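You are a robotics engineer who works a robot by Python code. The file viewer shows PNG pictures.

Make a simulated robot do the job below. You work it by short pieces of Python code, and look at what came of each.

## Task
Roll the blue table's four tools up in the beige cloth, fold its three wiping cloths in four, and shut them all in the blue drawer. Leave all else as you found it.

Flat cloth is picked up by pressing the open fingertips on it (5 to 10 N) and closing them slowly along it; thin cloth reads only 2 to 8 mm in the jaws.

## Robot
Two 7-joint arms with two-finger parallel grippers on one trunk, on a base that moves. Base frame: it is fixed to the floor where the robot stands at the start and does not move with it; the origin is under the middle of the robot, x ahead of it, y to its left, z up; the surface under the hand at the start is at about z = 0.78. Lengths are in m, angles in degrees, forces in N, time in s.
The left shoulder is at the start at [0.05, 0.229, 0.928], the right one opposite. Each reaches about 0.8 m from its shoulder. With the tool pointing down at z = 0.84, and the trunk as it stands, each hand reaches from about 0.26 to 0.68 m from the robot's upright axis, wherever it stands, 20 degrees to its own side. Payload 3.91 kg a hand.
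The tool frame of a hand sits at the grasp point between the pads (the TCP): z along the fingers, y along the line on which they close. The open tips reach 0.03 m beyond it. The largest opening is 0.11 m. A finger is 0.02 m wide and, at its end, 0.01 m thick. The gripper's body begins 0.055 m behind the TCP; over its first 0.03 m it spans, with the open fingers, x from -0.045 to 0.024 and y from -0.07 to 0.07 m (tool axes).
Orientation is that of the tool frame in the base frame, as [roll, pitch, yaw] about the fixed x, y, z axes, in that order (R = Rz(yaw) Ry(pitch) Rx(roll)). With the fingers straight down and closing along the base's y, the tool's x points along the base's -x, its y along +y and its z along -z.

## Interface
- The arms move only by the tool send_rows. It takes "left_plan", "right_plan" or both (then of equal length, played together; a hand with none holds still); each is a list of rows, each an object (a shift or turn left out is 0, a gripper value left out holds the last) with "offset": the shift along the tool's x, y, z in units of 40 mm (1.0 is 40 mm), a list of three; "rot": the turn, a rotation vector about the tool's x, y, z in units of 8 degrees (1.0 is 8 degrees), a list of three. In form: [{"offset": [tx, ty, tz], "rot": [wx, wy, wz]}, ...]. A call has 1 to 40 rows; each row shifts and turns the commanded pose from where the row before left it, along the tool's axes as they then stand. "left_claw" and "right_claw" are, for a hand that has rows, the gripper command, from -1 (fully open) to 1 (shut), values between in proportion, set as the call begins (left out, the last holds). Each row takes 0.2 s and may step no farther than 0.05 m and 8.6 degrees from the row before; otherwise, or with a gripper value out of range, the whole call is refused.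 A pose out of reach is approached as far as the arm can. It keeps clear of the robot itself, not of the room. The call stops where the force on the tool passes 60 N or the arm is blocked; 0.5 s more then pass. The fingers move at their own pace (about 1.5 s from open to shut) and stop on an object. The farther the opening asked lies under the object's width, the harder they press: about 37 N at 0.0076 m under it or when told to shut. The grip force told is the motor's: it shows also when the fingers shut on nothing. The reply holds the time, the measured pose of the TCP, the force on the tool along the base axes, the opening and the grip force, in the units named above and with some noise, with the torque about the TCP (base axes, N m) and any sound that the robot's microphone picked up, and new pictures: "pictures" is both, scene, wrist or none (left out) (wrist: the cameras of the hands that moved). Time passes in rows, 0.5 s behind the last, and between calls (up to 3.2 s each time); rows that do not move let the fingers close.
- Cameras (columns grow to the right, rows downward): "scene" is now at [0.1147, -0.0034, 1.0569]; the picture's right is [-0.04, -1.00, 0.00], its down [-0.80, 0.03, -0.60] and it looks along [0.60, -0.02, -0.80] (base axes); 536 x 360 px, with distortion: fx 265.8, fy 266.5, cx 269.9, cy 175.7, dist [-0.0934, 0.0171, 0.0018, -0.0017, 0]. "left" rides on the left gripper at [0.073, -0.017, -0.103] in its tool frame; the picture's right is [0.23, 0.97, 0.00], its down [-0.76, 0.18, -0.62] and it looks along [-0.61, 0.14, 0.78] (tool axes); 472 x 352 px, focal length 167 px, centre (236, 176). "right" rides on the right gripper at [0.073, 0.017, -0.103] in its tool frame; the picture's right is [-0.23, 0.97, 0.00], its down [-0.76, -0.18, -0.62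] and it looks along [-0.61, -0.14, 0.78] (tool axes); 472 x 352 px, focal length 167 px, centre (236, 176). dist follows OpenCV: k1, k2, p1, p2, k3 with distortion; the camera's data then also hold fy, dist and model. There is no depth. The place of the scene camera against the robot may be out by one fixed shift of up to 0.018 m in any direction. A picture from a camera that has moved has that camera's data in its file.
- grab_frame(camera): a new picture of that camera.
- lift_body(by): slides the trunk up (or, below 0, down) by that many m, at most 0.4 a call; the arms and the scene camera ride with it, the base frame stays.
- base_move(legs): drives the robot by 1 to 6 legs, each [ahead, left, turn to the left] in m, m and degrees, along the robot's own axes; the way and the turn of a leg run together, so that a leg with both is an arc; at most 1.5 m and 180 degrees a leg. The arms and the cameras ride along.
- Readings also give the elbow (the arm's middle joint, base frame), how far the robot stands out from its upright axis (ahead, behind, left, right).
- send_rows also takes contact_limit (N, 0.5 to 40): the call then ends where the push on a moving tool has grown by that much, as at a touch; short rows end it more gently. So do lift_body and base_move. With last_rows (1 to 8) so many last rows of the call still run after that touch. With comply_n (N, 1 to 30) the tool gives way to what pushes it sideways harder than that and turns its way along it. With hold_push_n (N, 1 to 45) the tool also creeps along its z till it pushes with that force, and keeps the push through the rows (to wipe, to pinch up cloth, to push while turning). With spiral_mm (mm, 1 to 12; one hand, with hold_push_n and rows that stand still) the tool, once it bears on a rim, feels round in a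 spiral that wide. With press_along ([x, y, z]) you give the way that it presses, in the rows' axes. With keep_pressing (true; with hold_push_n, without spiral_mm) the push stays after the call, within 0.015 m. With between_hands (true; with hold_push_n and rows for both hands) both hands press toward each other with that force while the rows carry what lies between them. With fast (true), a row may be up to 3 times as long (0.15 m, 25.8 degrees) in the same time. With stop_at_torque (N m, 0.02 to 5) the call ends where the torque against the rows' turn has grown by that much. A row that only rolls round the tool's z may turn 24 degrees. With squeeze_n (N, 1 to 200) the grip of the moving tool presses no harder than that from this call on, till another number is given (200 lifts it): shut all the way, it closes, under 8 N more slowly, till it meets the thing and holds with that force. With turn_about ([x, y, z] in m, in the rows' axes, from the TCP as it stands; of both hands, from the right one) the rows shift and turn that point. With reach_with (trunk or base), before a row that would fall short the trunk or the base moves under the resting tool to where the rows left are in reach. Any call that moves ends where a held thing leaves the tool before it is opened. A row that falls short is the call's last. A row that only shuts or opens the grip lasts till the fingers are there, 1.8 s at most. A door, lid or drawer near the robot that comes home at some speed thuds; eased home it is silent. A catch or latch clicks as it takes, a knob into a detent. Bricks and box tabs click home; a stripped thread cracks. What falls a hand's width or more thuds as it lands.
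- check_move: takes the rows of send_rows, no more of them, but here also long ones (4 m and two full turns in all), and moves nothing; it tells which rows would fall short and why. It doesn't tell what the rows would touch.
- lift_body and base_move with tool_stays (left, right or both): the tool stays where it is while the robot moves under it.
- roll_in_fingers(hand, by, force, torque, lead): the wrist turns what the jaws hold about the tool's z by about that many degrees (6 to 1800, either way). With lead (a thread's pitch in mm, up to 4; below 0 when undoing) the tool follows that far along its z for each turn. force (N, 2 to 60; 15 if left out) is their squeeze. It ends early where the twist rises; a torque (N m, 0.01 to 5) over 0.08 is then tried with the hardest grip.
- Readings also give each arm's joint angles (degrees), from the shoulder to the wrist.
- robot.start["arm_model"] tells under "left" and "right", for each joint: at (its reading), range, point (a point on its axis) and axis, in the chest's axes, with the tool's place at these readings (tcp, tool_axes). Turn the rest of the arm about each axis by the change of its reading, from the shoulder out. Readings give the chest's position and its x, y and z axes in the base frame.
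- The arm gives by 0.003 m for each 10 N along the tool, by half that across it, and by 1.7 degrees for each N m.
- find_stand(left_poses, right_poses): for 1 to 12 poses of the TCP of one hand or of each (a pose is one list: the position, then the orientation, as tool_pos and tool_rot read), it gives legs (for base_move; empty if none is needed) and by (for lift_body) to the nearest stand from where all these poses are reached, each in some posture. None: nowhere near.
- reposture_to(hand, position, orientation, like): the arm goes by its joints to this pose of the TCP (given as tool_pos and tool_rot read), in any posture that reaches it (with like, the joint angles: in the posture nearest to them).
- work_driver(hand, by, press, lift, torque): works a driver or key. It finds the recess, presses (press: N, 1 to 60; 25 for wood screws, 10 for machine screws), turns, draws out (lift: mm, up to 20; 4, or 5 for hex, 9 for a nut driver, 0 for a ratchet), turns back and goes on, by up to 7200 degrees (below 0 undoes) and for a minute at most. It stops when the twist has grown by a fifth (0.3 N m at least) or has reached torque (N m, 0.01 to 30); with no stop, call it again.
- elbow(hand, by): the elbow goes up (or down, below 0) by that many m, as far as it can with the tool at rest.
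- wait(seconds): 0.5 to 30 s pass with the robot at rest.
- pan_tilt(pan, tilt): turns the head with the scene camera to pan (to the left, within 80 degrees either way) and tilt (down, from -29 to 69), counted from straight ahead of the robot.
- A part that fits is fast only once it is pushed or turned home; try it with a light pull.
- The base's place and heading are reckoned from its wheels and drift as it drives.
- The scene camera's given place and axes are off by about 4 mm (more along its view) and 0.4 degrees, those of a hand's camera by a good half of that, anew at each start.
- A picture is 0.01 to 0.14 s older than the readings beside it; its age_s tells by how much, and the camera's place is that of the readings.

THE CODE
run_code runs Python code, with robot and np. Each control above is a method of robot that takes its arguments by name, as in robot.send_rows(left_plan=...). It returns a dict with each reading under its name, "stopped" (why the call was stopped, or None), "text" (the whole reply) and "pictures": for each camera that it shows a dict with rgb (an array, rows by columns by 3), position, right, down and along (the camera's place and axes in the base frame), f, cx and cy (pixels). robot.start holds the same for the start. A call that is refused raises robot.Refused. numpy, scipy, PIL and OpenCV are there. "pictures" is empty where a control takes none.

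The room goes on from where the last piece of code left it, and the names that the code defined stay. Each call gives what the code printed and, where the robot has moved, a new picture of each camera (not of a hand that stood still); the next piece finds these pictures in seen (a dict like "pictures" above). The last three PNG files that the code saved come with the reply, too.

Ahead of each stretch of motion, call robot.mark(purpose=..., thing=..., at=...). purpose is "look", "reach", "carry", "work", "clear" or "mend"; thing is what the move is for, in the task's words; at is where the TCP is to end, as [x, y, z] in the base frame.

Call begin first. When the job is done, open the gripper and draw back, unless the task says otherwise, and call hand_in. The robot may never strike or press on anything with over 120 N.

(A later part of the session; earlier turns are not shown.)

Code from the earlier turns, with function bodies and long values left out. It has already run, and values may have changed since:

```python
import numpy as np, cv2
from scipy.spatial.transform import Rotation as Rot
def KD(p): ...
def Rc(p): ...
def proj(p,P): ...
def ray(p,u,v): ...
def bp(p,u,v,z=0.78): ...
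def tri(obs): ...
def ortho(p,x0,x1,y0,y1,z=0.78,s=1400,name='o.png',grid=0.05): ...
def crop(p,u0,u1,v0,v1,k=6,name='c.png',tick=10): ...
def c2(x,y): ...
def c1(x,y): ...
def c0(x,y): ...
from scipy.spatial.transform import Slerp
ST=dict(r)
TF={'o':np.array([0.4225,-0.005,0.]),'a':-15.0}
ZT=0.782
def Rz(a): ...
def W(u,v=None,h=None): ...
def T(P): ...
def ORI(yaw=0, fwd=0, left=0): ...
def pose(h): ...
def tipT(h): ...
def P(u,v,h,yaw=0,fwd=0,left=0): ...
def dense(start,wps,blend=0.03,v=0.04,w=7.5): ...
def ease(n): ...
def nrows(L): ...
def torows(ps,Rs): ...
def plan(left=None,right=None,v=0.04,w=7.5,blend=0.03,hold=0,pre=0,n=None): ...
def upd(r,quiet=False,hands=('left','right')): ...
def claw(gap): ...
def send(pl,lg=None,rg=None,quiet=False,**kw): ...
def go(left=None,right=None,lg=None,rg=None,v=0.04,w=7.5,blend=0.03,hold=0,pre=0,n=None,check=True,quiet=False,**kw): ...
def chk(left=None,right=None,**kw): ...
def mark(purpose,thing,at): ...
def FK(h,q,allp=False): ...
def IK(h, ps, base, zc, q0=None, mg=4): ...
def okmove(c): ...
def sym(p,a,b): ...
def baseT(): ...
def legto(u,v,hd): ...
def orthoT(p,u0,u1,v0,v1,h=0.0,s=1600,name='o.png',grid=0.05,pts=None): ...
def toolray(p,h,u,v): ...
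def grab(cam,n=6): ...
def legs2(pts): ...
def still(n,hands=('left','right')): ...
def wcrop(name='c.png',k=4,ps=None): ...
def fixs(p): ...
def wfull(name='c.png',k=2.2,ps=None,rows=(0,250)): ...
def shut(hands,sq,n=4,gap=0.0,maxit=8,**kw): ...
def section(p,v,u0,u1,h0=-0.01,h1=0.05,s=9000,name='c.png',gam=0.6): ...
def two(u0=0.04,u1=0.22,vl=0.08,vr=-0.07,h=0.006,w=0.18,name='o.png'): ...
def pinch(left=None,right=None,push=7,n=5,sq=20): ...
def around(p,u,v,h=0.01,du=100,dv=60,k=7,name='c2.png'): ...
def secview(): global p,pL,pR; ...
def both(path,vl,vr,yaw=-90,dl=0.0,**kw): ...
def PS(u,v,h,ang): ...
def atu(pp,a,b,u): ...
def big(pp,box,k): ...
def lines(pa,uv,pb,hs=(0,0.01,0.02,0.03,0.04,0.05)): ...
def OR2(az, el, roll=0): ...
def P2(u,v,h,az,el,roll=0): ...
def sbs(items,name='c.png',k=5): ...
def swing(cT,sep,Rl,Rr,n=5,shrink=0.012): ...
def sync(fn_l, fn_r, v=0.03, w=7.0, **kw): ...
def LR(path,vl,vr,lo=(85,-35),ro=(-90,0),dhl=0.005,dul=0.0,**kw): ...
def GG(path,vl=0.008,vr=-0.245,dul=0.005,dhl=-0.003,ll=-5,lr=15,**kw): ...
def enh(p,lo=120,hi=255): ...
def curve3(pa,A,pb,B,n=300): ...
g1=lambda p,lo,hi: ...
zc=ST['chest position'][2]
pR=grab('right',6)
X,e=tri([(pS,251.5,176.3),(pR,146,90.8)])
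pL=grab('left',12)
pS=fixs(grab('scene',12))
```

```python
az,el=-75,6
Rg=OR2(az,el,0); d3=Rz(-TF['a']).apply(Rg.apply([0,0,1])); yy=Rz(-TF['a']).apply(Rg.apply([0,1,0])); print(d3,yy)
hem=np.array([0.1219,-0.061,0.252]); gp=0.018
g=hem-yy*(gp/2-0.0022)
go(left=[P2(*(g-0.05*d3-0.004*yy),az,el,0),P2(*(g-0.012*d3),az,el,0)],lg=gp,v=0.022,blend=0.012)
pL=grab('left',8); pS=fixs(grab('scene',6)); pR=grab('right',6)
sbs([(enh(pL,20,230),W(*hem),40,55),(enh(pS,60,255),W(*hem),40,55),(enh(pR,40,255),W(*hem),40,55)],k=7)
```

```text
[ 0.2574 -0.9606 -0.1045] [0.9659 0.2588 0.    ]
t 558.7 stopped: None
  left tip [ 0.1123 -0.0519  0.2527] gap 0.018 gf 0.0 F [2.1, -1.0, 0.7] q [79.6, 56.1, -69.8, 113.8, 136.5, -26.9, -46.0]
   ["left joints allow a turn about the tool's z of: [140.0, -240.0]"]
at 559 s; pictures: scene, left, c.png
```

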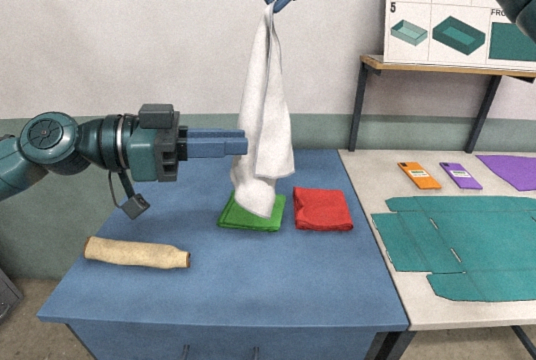

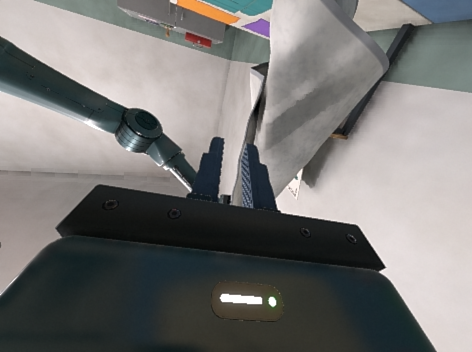

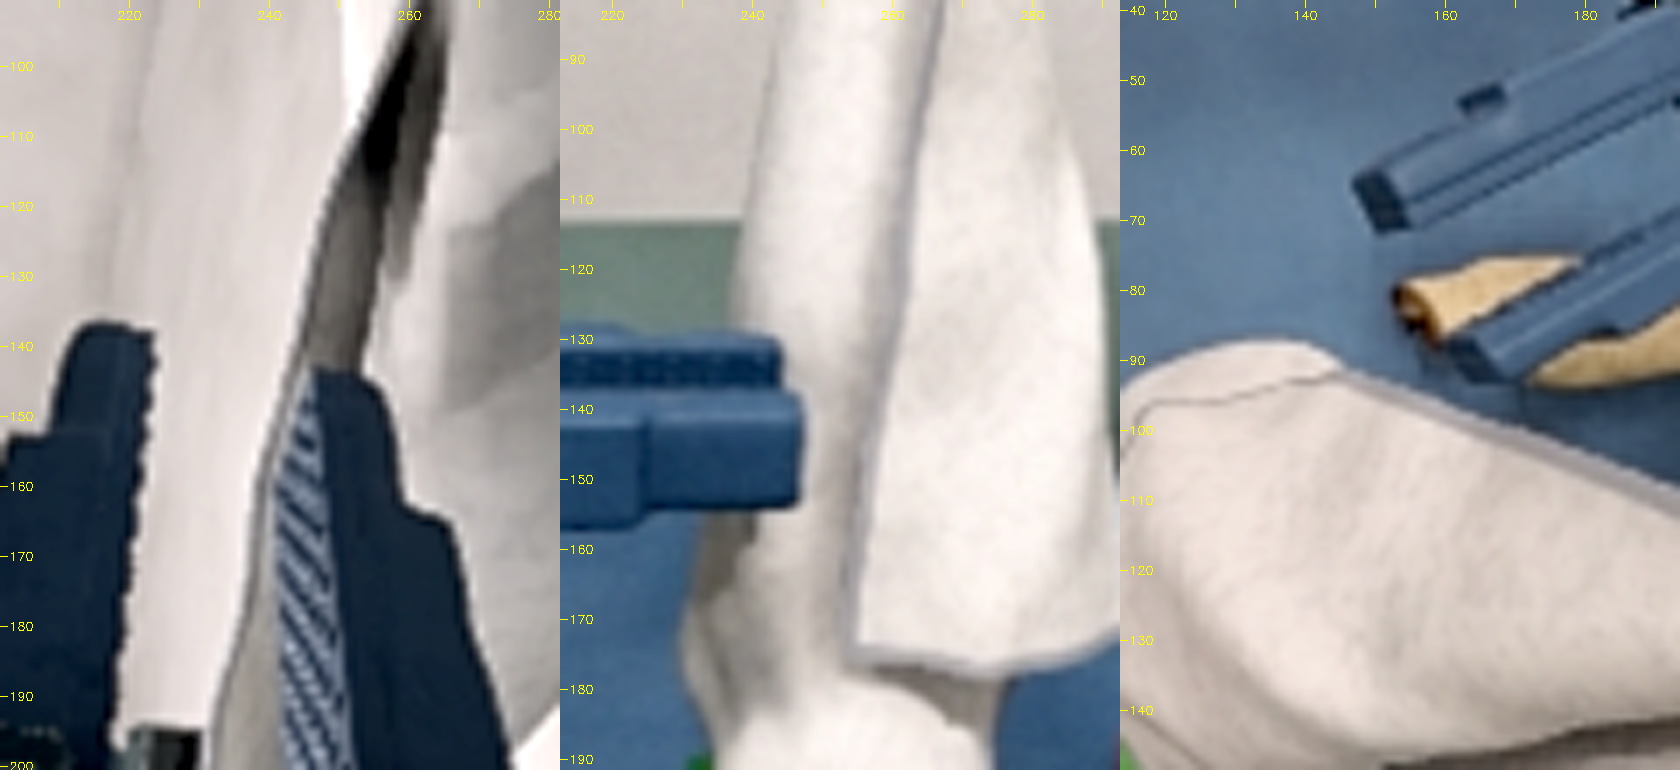

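```python
Lc=[(260,92),(253,109),(249.5,116),(247,129),(244.5,141),(241,152),(238,162),(235.5,175),(231.5,190)]
crop(enh(pL,20,230),215,280,55,200,8,'c.png')
p_,R_=pose('left')
B=np.array(Lc,float); s=np.r_[0,np.cumsum(np.linalg.norm(np.diff(B,axis=0),axis=1))]; t=np.linspace(0,s[-1],300); Bd=np.stack([np.interp(t,s,B[:,j]) for j in (0,1)],1)
for a in [(251.5,176),(251.8,165),(252.6,155),(254.2,140),(256,130),(257.7,120)]:
    res=[tri([(pS,*a),(pL,*b)]) for b in Bd]; i=int(np.argmin([r[1][0] for r in res])); X=res[i][0]
    print(a,T(X),'tool',R_.inv().apply(X-p_).round(4),Bd[i].round(0))
for nm,px in [('far tip inner low',(246.5,143)),('far tip inner up',(241,170)),('near tip inner',(223.5,138))]:
    dd=R_.inv().apply(ray(pL,*px)); o=R_.inv().apply(pL['position']-p_); print(nm,(o+dd*(0.03-o[2])/dd[2]).round(4))
```

```text
(251.5, 176) [ 0.1183 -0.0551  0.1986] tool [0.0533 0.0049 0.0401] [260.  92.]
(251.8, 165) [ 0.1214 -0.0571  0.2096] tool [0.0421 0.0074 0.0417] [256. 101.]
(252.6, 155) [ 0.1201 -0.059   0.2265] tool [0.0252 0.0057 0.0414] [249. 120.]
(254.2, 140) [ 0.1225 -0.0617  0.2484] tool [0.003  0.0073 0.0425] [244. 143.]
(256, 130) [ 0.1232 -0.0645  0.2628] tool [-0.0116  0.0072  0.0439] [240. 155.]
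(257.7, 120) [ 0.1243 -0.0671  0.2765] tool [-0.0255  0.0077  0.0452] [237. 165.]
far tip inner low [0.0093 0.0075 0.03  ]
far tip inner up [-0.0202  0.0099  0.03  ]
near tip inner [ 0.0094 -0.013   0.03  ]
at 559 s; pictures: c.png
```

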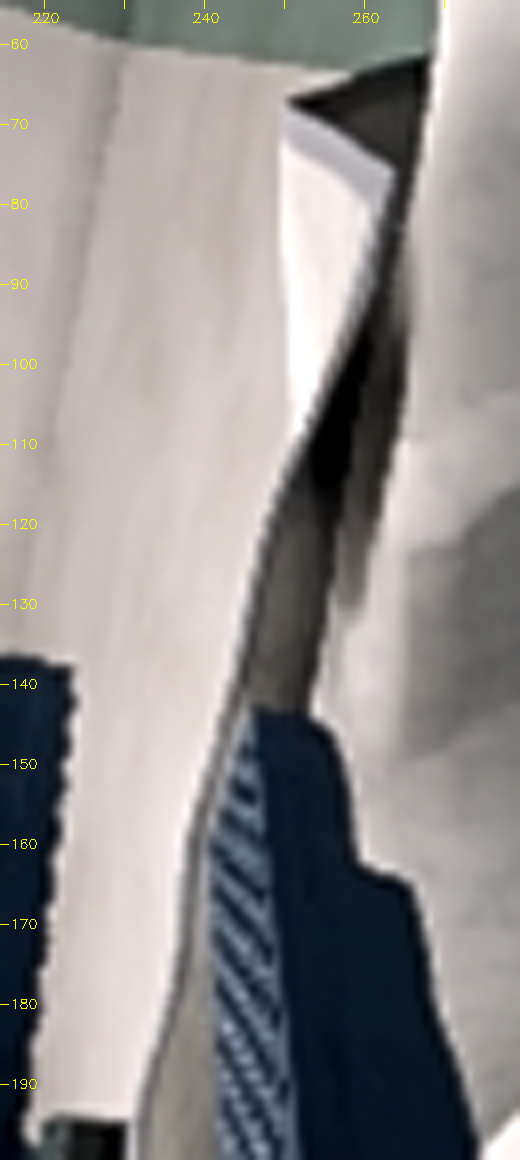

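```python
X,e=tri([(pS,251.5,176),(pL,263.5,76.5)]); cA=T(X); print('corner',cA,e)
g2=g+0.003*yy
go(left=[P2(*(g2-0.007*d3),az,el,0),P2(*(g2+0.018*d3),az,el,0)],v=0.007,blend=0.003)
pL=grab('left',6); pS=fixs(grab('scene',6)); pR=grab('right',6)
sbs([(enh(pL,20,230),W(*(hem-[0,0,0.02])),40,60),(enh(pS,60,255),W(*(hem-[0,0,0.02])),40,60),(enh(pR,40,255),W(*hem),40,60)],k=7)
```

```text
corner [ 0.1209 -0.056   0.1919] [np.float64(0.0005790816662181579), np.float64(0.000579081666218316)]
t 560.4 stopped: None
  left tip [ 0.1222 -0.0787  0.2503] gap 0.018 gf 0.1 F [2.0, -1.0, 0.6] q [83.5, 51.4, -74.6, 111.6, 134.2, -23.9, -43.6]
   ["left joints allow a turn about the tool's z of: [150.0, -240.0]"]
at 561 s; pictures: scene, left, c.png
```

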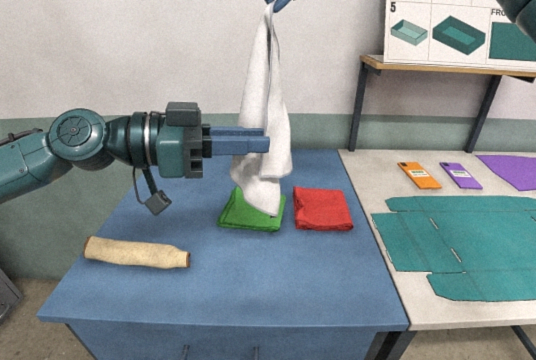

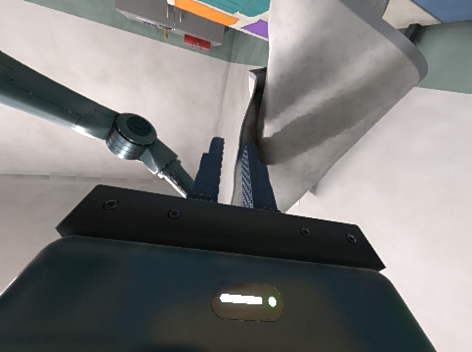

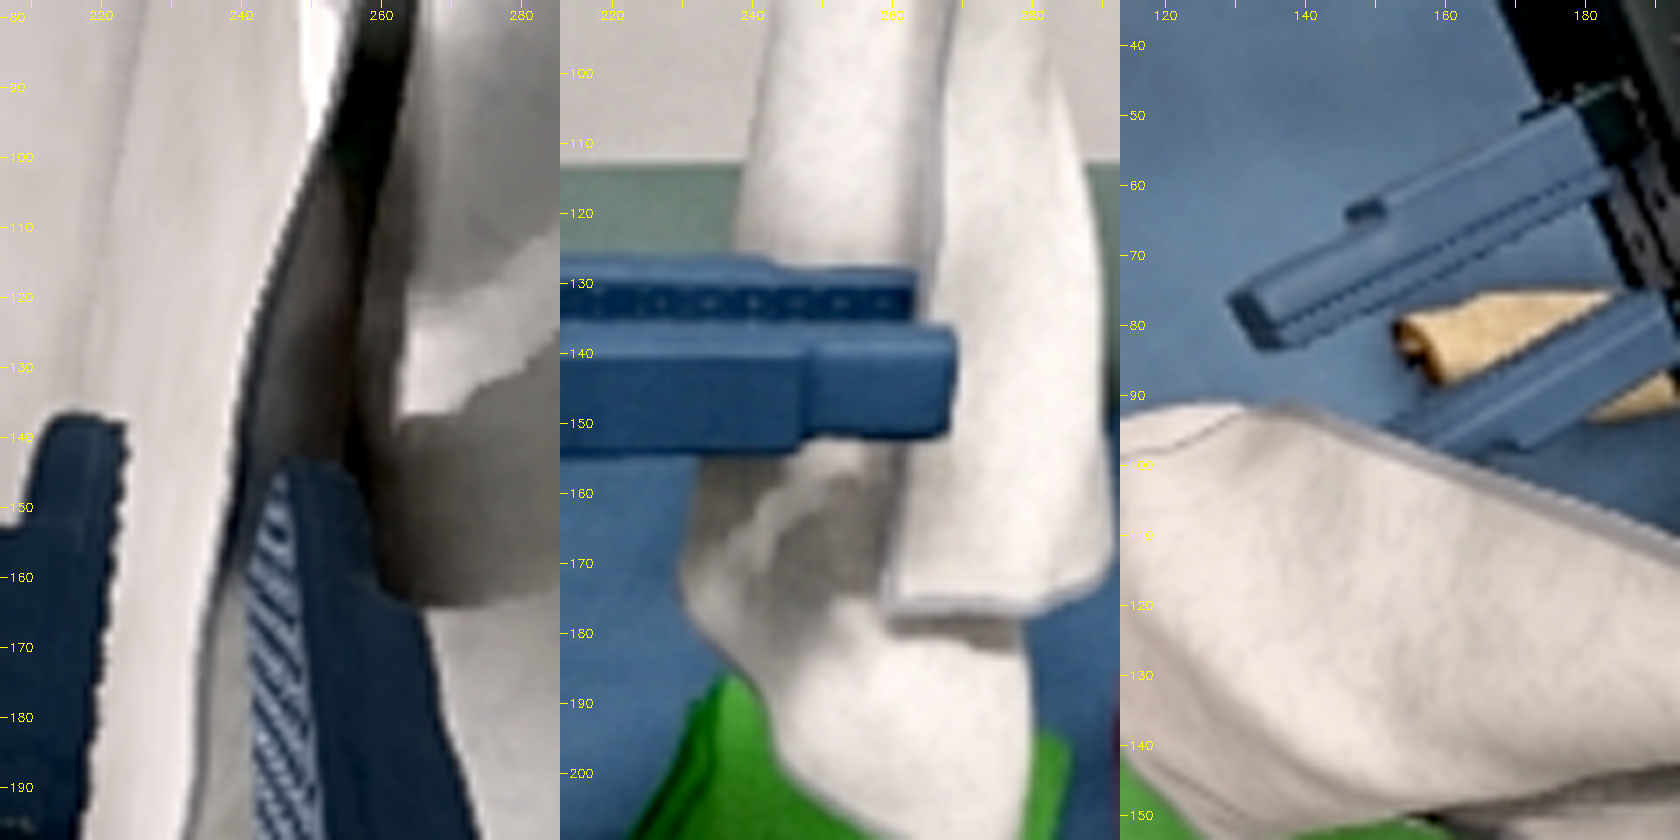

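```python
g3=g2-0.0035*yy
go(left=[P2(*(g3+0.024*d3+0.0015*yy),az,el,0),P2(*(g3+0.035*d3-0.001*yy),az,el,0)],v=0.008,blend=0.003)
pL=grab('left',6); pS=fixs(grab('scene',6)); pR=grab('right',6)
sbs([(enh(pL,20,230),W(*(hem-[0,0,0.02])),40,60),(enh(pS,60,255),W(*(hem-[0,0.01,0.02])),40,60),(enh(pR,40,255),W(*(hem-[0,0.02,0])),40,60)],k=7)
```

```text
t 561.5 stopped: None
  left tip [ 0.123  -0.0972  0.2482] gap 0.018 gf 0.1 F [2.0, -0.9, 0.9] q [83.7, 48.5, -75.7, 110.9, 132.5, -21.9, -42.4]
   ["left joints allow a turn about the tool's z of: [150.0, -240.0]"]
at 562 s; pictures: scene, left, c.png
```

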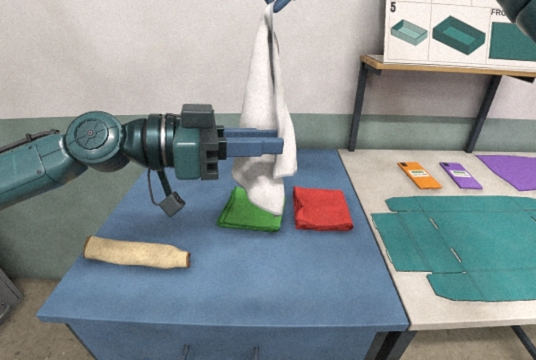

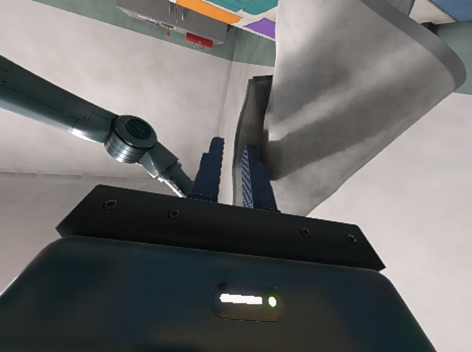

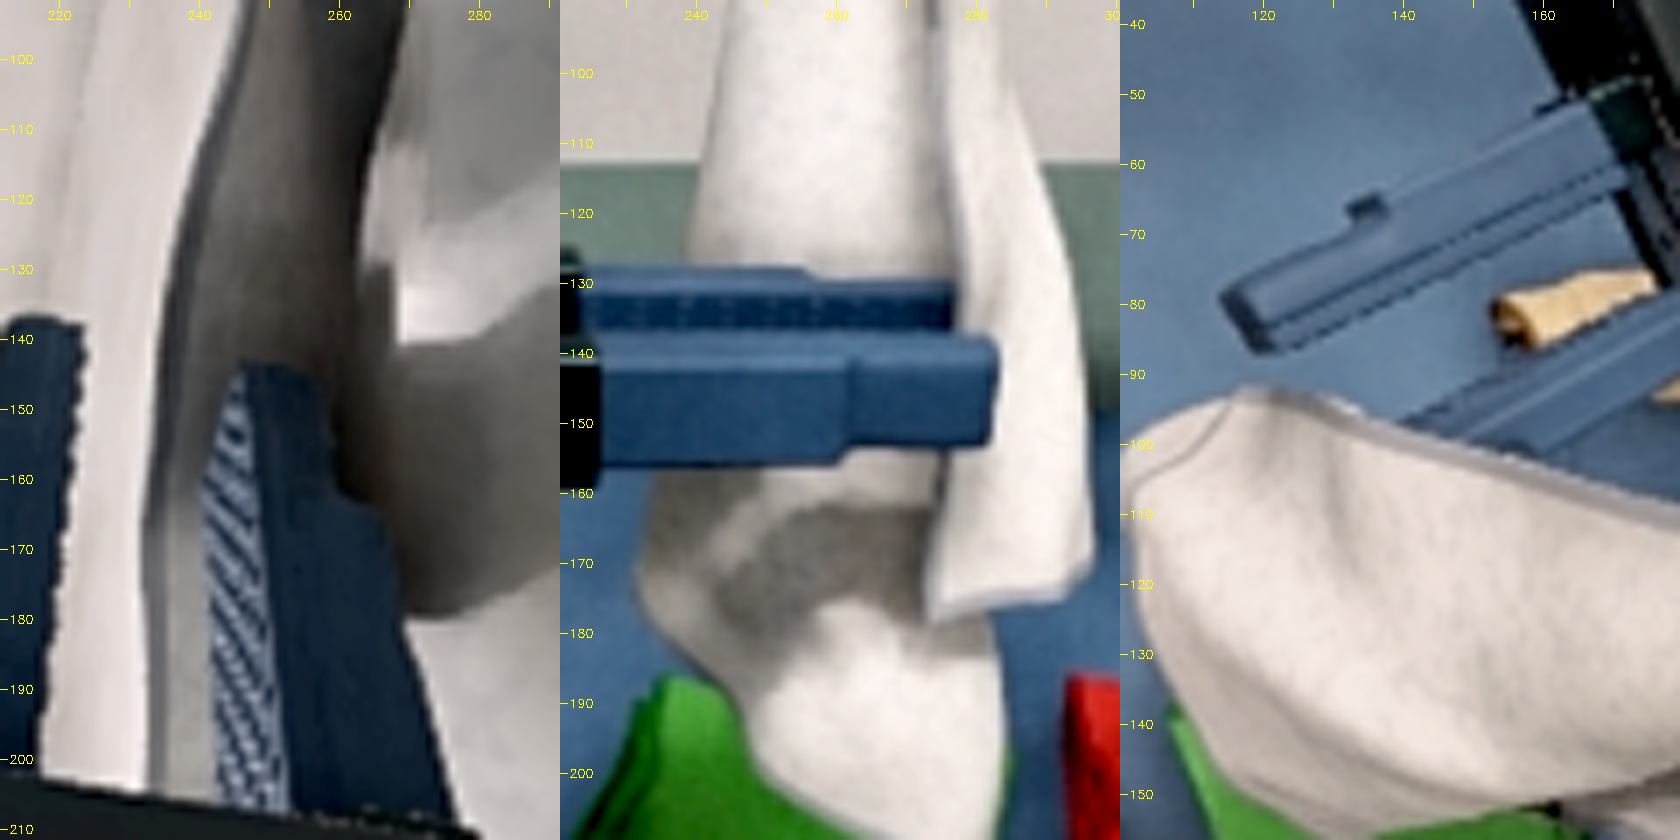

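```python
crop(enh(pR,60,255),85,185,65,165,9,'c2.png'); crop(enh(pL,20,230),215,300,55,200,7,'c.png')
X,e=tri([(pS,273,178),(pL,249,77)]); print(T(X),e,proj(pR,X))
curve3(pS,[(273,178),(278,176.5),(284,175.5),(290,175),(295,172.5)],pR,[(117,92.5),(113,97),(109,102),(102,107),(101,115),(103,130),(110,145),(120,155)])
Lc=[(249,77),(246,93),(243,105),(238,119),(235,132),(233.5,148),(232,170),(233,200)]
curve3(pS,[(273,176),(274,165),(275,155),(277.5,135),(277,120)],pL,Lc)
```

```text
[ 0.1165 -0.0879  0.1902] [np.float64(0.0001605396933997411), np.float64(0.00016053969339949975)] [[117.1062  95.686 ]]
[273. 178.] [([0.113, -0.0879, 0.1927], 0.0)]
[278.  176.5] [([0.1176, -0.0952, 0.1924], 0.0)]
[284.  175.5] [([0.1232, -0.1041, 0.1907], 0.0)]
[290. 175.] [([0.127, -0.1133, 0.1893], 0.0), ([0.1973, -0.1181, 0.1455], 0.0)]
[295.  172.5] [([0.1542, -0.123, 0.1772], 0.0), ([0.1627, -0.1237, 0.172], 0.0)]
[273. 176.] [([0.1166, -0.0879, 0.1938], 0.0)]
[274. 165.] [([0.1167, -0.0891, 0.2122], 0.0001)]
[275. 155.] [([0.1165, -0.0904, 0.2282], 0.0)]
[277.5 135. ] [([0.1214, -0.0935, 0.2561], 0.0001)]
[277. 120.] [([0.1253, -0.0926, 0.2759], 0.0)]
at 562 s; pictures: c2.png, c.png
```

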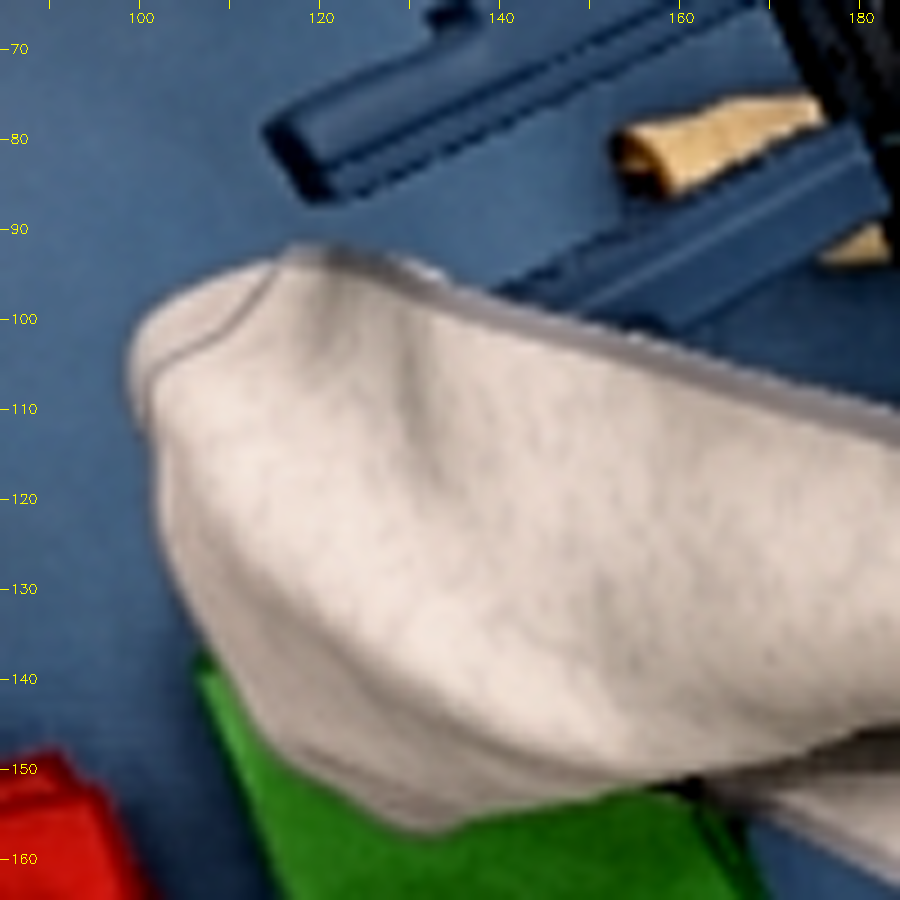

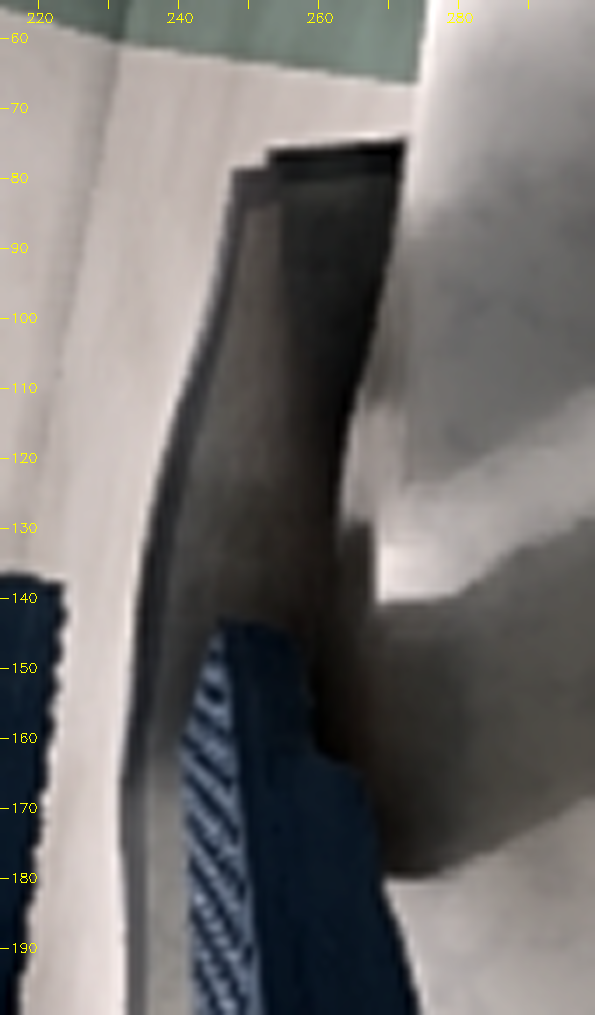

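```python
az,el=-60,14
Rg=OR2(az,el,0); d3=Rz(-TF['a']).apply(Rg.apply([0,0,1])); yy=Rz(-TF['a']).apply(Rg.apply([0,1,0])); up=-Rz(-TF['a']).apply(Rg.apply([1,0,0]))
cA=np.array([0.1165,-0.088,0.190]); g=cA+0.012*d3+0.014*up-0.002*yy; print(g)
go(left=[P2(0.121,-0.098,0.228,-68,11,0),P2(*g,az,el,0)],v=0.012,w=4,blend=0.006)
pL=grab('left',6); pS=fixs(grab('scene',6)); pR=grab('right',6)
sbs([(enh(pL,20,230),W(*g),40,60),(enh(pS,60,255),W(*g),40,60),(enh(pR,40,255),W(*g),40,60)],k=7)
```

```text
[ 0.1223 -0.102   0.2007]
t 564.1 stopped: None
  left tip [ 0.1226 -0.101   0.2009] gap 0.018 gf 0.1 F [2.0, -1.0, 0.4] q [133.5, 35.3, -137.1, 122.4, 128.8, 17.9, -13.6]
   ["left joints allow a turn about the tool's z of: [170.0, -230.0]"]
at 565 s; pictures: scene, left, c.png
```

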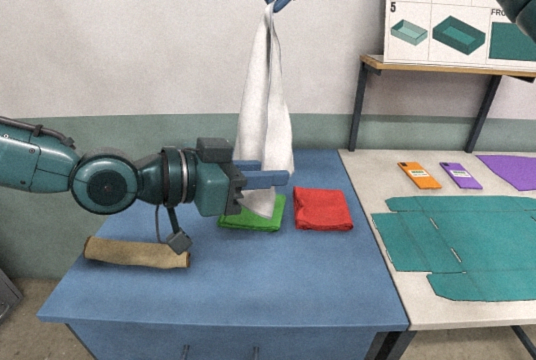

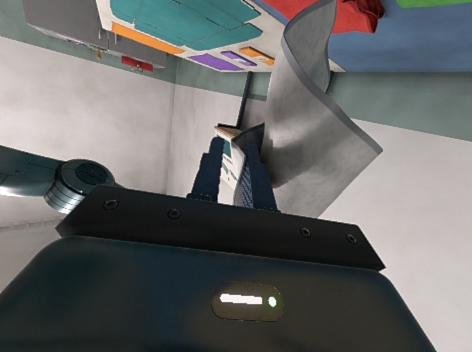

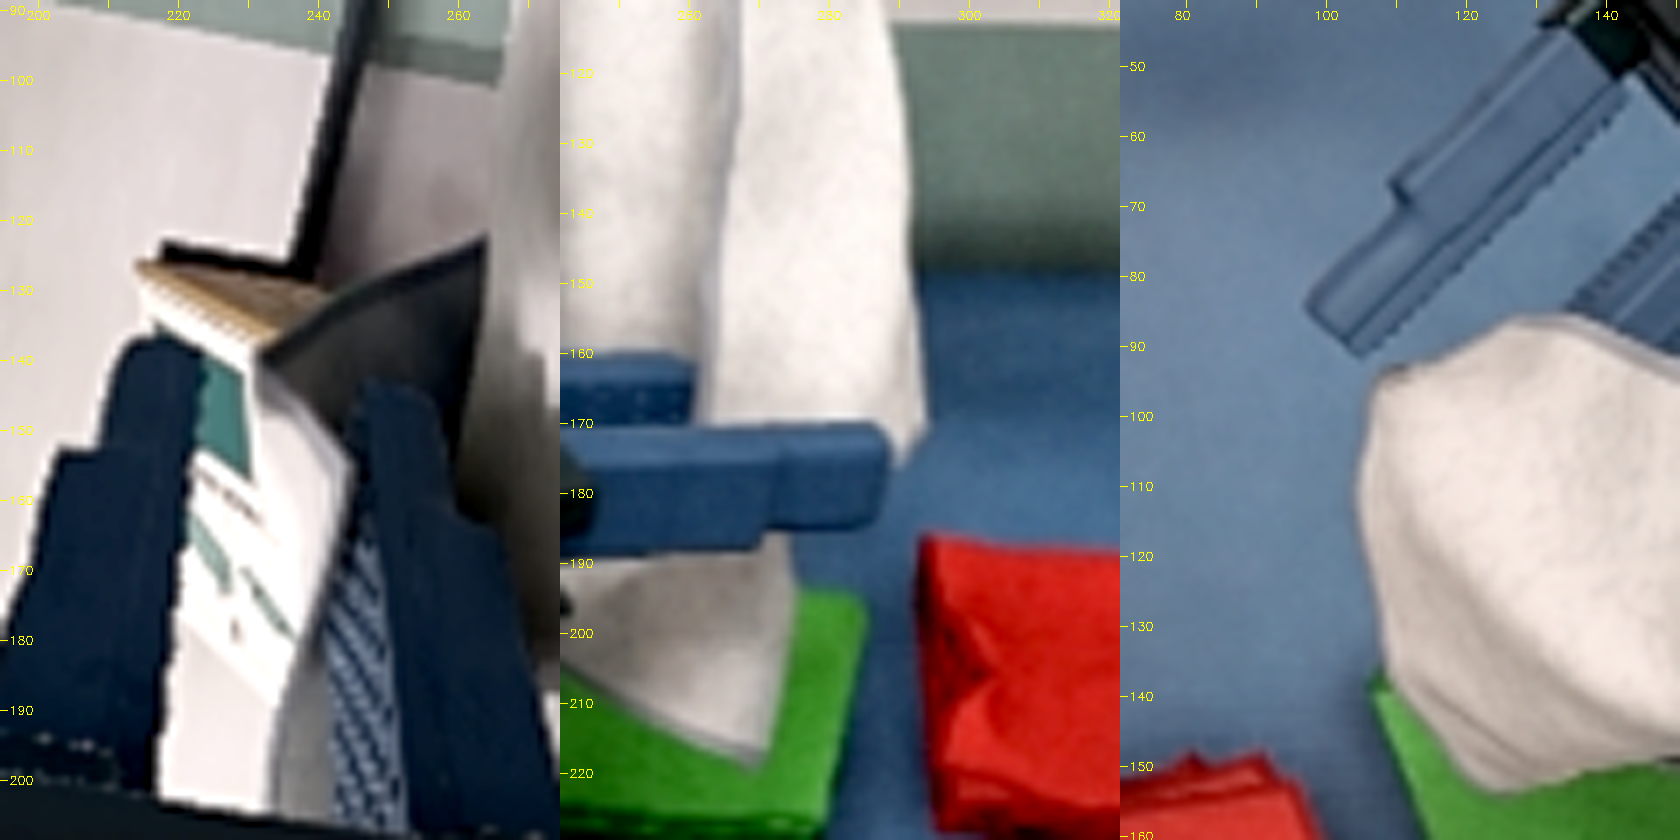

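```python
g4=g-0.011*d3+0.003*yy
go(left=[P2(*g4,az,el,0)],v=0.01,quiet=True)
shut(['left'],25,n=2)
pL=grab('left',5); pS=fixs(grab('scene',5)); pR=grab('right',5)
sbs([(enh(pL,20,230),W(*g),40,60),(enh(pS,60,255),W(*g),40,60),(enh(pR,40,255),W(*g),40,60)],k=6)
print(np.linalg.norm(tipT('left')-tipT('right')),ST['left_joint angles'],ST['left_elbow'])
def swchk(wl,wr,v=0.03,w=7.0):
    Ls=[pose('left')]+wl; Rs=[pose('right')]+wr
    seg=[max(max(np.linalg.norm(X[i+1][0]-X[i][0])/v,np.degrees((X[i][1].inv()*X[i+1][1]).magnitude())/w) for X in (Ls,Rs))+1e-6 for i in range(len(wl))]
    s=np.r_[0,np.cumsum(seg)]; n=nrows(s[-1]); t=np.clip(ease(n)*s[-1],0,s[-1]); pl={}
    for h,X in (('left',Ls),('right',Rs)):
        pp=np.array([x[0] for x in X]); pl[h+'_plan']=torows(np.stack([np.interp(t,s,pp[:,j]) for j in range(3)],1),Slerp(s,Rot.concatenate([x[1] for x in X]))(t))
    print(n,robot.check_move(**{k:x[:40] for k,x in pl.items()})['text'])
wl,wr=swing((0.12,-0.105,0.31),0.205,ORI(-90,10,-5),ORI(-90,10,5),n=8,shrink=0.02); swchk(wl,wr)
q=None
for w_ in wl:
    q,e=IK('left',w_,baseT(),zc,q0=q); print(q,e)
```

```text
shut [('left', 0.0022, 24.1, array([ 0.1191, -0.0917,  0.2029]), [1.9, -1.3, 0.5])]
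0.21417173924086538 [133.9, 37.7, -137.5, 123.3, 125.4, 16.8, -11.9] [0.39, 0.336, 1.1841]
17 every row is in reach
[ 133.   44. -129.  121.  125.   -3.  -16.] 0.0
[ 135.   45. -126.  117.  131.  -18.  -23.] 0.0
[ 139.   43. -125.  112.  135.  -31.  -27.] 0.0
[ 142.   39. -125.  107.  138.  -42.  -31.] 0.0
[ 144.   35. -124.  100.  139.  -54.  -34.] 0.0
[ 146.   30. -123.   93.  141.  -64.  -37.] 0.0
[ 147.   24. -124.   86.  141.  -74.  -42.] 0.0
[ 148.   17. -125.   77.  142.  -84.  -46.] 0.0
at 567 s; pictures: scene, left, c.png
```

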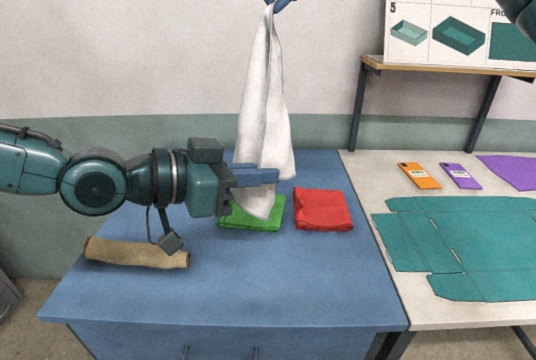

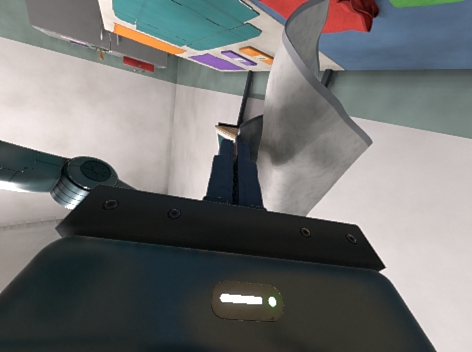

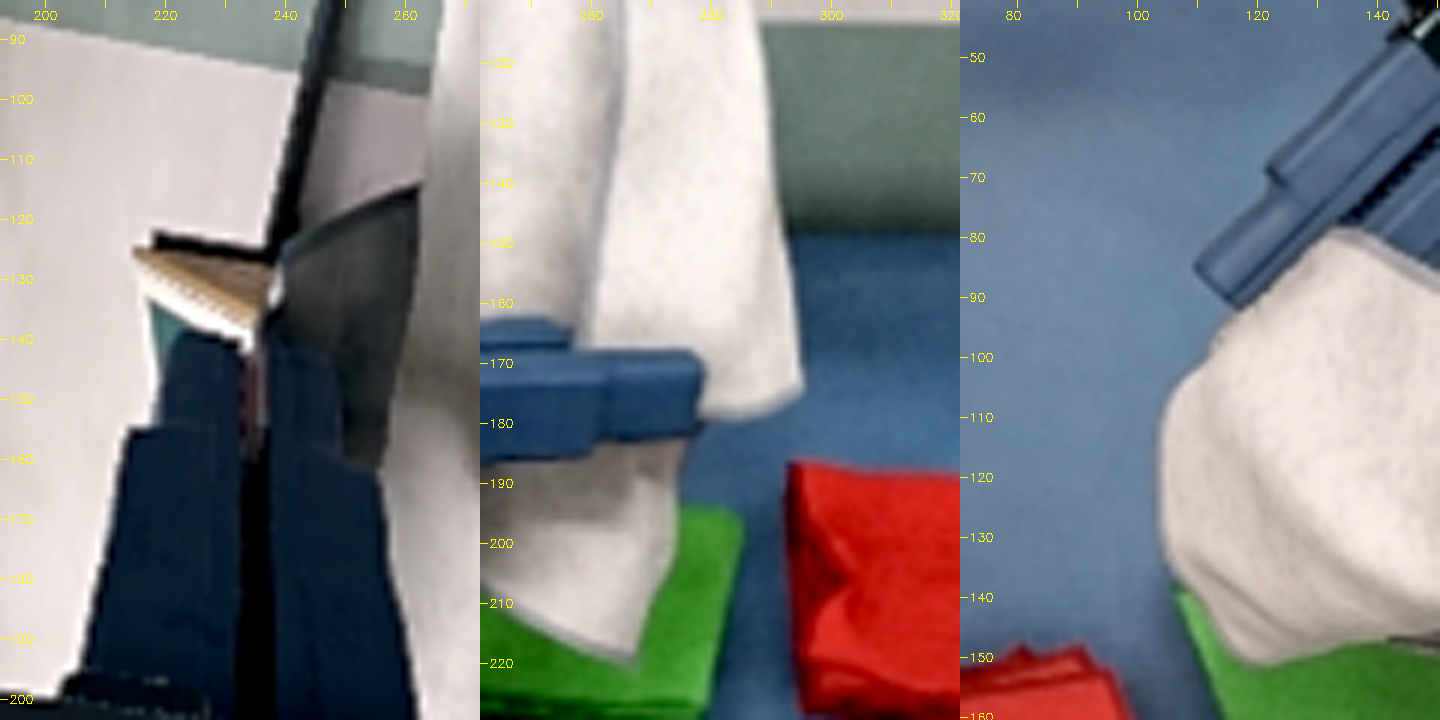

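```python
mark('work','third wiping cloth (white)',P(0.12,-0.207,0.31,-90))
sync(wl,wr)
pS=fixs(grab('scene',5)); pL=grab('left',4); pR=grab('right',4); crop(enh(pS,50,255),130,430,30,330,4,'c.png')
```

```text
t 571.1 stopped: None
  left tip [ 0.1198 -0.003   0.3102] gap 0.0018 gf 23.4 F [0.6, -0.1, -0.4] q [141.5, 20.0, -113.5, 77.4, 132.3, -88.8, -40.8]
  right tip [ 0.1202 -0.2079  0.3098] gap 0.0018 gf 22.2 F [-0.5, -0.3, 0.2] q [131.2, 29.9, -96.3, 81.9, -61.8, 99.2, -34.6]
   ["left joints allow a turn about the tool's z of: [140.0, -230.0]", "right joints allow a turn about the tool's z of: [230.0, -140.0]"]
at 572 s; pictures: scene, right, left, c.png
```

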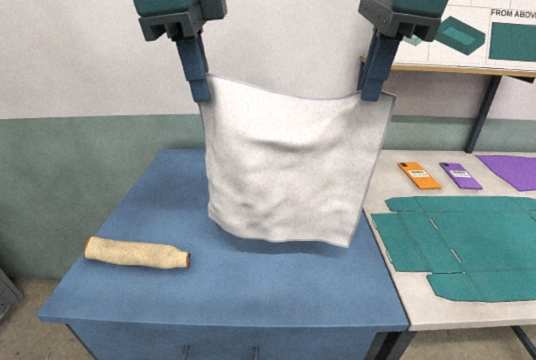

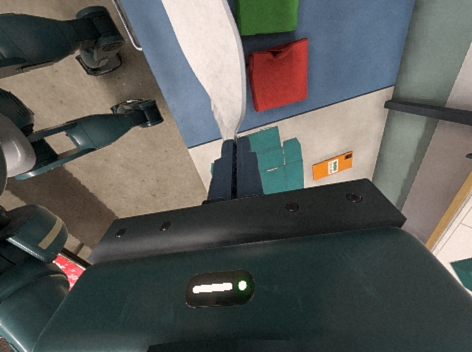

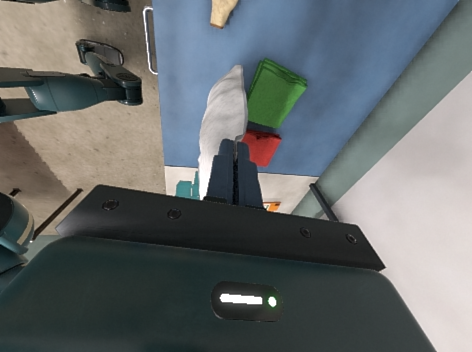

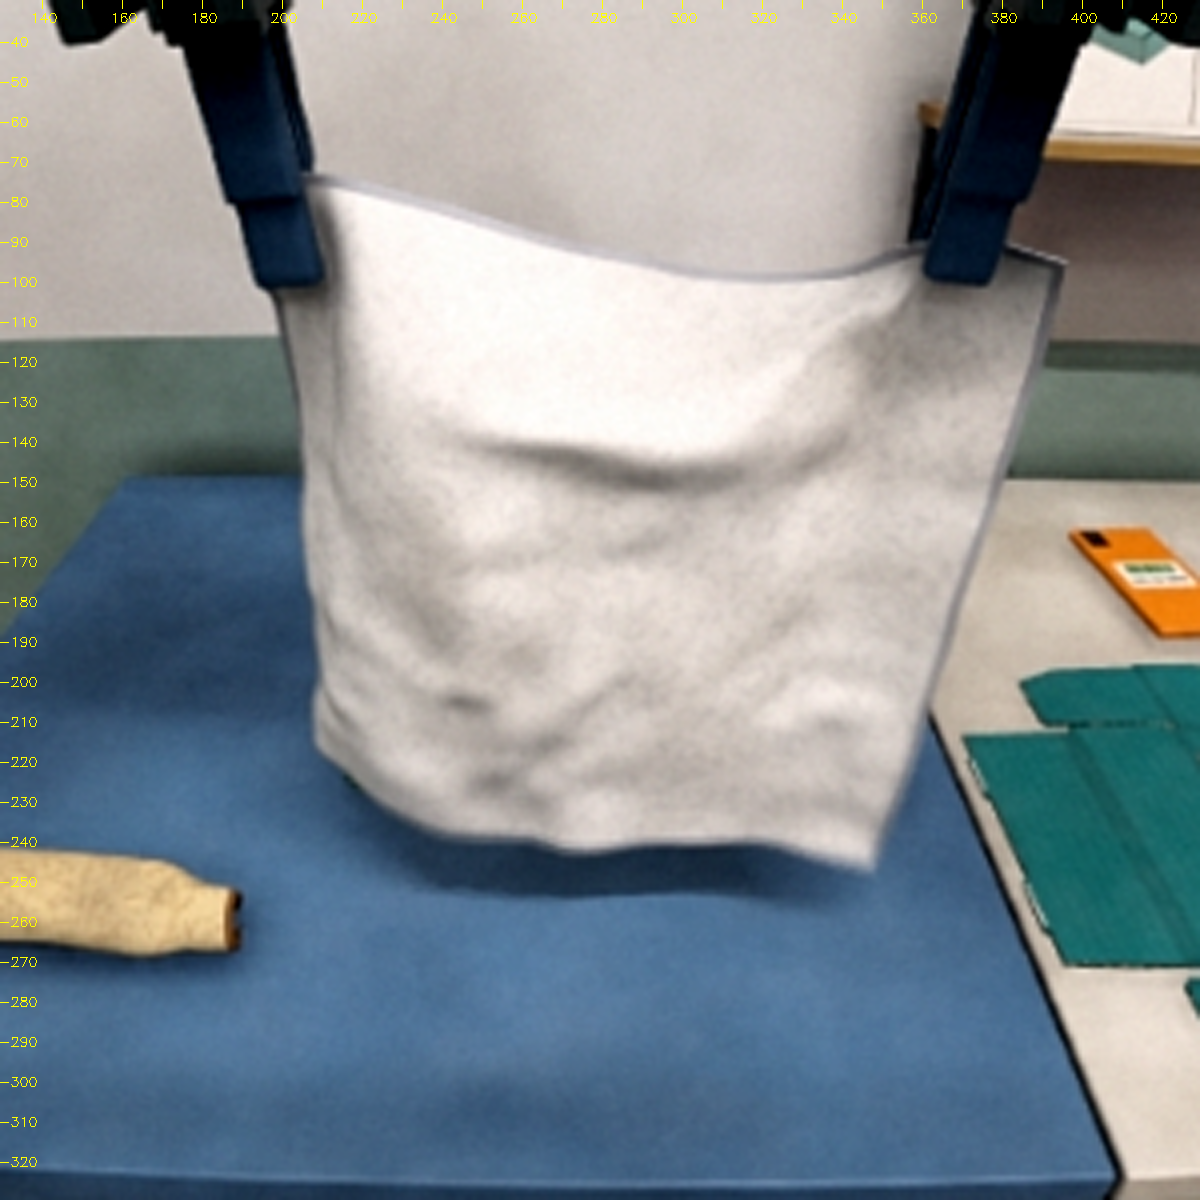

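```python
for nm,a in {'BL':(208,215),'BL2':(240,238),'BM':(275,243),'BR':(348,247),'TLhem':(206,73),'TL':(197,101),'TRcorner':(396,95),'TRhem':(358,91),'sag':(315,99),'ltip':(202,101),'rtip':(369,100)}.items(): print(nm,atu(pS,*a,0.113))
X,e=tri([(pS,208,215),(pL,241,66)]); print(T(X),e)
sbs([(enh(pL,40,255),X,50,60),(enh(pS,60,255),X,50,60)],k=6)
```

```text
BL [0.113  0.0159 0.1219]
BL2 [ 0.113  -0.0326  0.072 ]
BM [ 0.113  -0.0922  0.0613]
BR [ 0.113  -0.2198  0.0527]
TLhem [ 0.113  -0.008   0.3395]
TL [0.113  0.0072 0.3058]
TRcorner [ 0.113  -0.2387  0.3164]
TRhem [ 0.113  -0.1904  0.3198]
sag [ 0.113  -0.1388  0.3088]
ltip [0.113  0.0009 0.3057]
rtip [ 0.113  -0.2059  0.3091]
[0.1556 0.0251 0.0884] [np.float64(0.0046654724830648255), np.float64(0.00466547248306479)]
at 572 s; pictures: c.png
```

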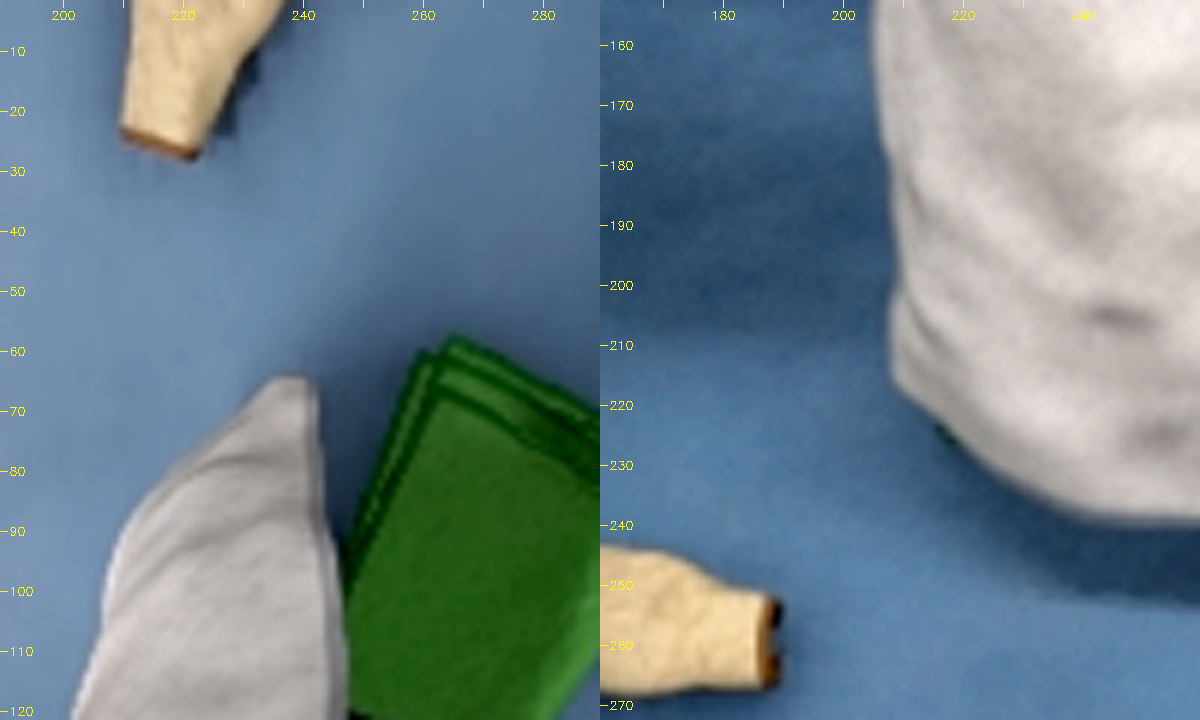

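```python
def WW(path,vl=0.003,vr=-0.208,ll=-3,lr=0,**kw):
    return sync([P(u+du,vl,h+dh,-90,f,ll) for u,h,f,du,dh in path],[P(u,vr,h,-90,f,lr) for u,h,f,du,dh in path],**kw)
mark("work","third wiping cloth (white)",P(0.268,-0.208,0.078,-90))
WW([(0.03,0.30,4,0,-0.02),(-0.04,0.285,-2,0,-0.022),(-0.042,0.21,-5,0,-0.022)],v=0.024,quiet=True)
r=upd(robot.pan_tilt(pan=-4,tilt=48),True)
WW([(0.0,0.203,-8,-0.002,-0.022),(0.07,0.172,-12,-0.009,-0.02),(0.16,0.122,-12,-0.016,-0.015),(0.268,0.078,-4,-0.019,-0.011)],v=0.018)
pS=fixs(grab('scene',6)); pL=grab('left',4); pR=grab('right',4); orthoT(enh(pS,40,255),-0.02,0.26,-0.3,0.08,h=0.002,s=3000,grid=0.02);
two(u0=0.0,u1=0.16,vl=-0.08,vr=-0.3,h=0.002,w=0.16,name='o2.png')
```

```text
t 582.0 stopped: None
  left tip [0.2483 0.0021 0.0658] gap 0.0018 gf 23.9 F [0.2, 0.1, 0.1] q [104.6, 3.4, -119.7, 39.5, 126.1, -86.1, -61.2]
  right tip [ 0.2678 -0.208   0.0793] gap 0.0018 gf 22.0 F [-0.7, 0.2, 0.0] q [101.1, 5.9, -108.1, 33.1, -68.1, 93.9, -63.0]
   ["left joints allow a turn about the tool's z of: [110.0, -240.0]", "right joints allow a turn about the tool's z of: [240.0, -110.0]"]
at 582 s; pictures: scene, right, left, o.png, o2.png
```

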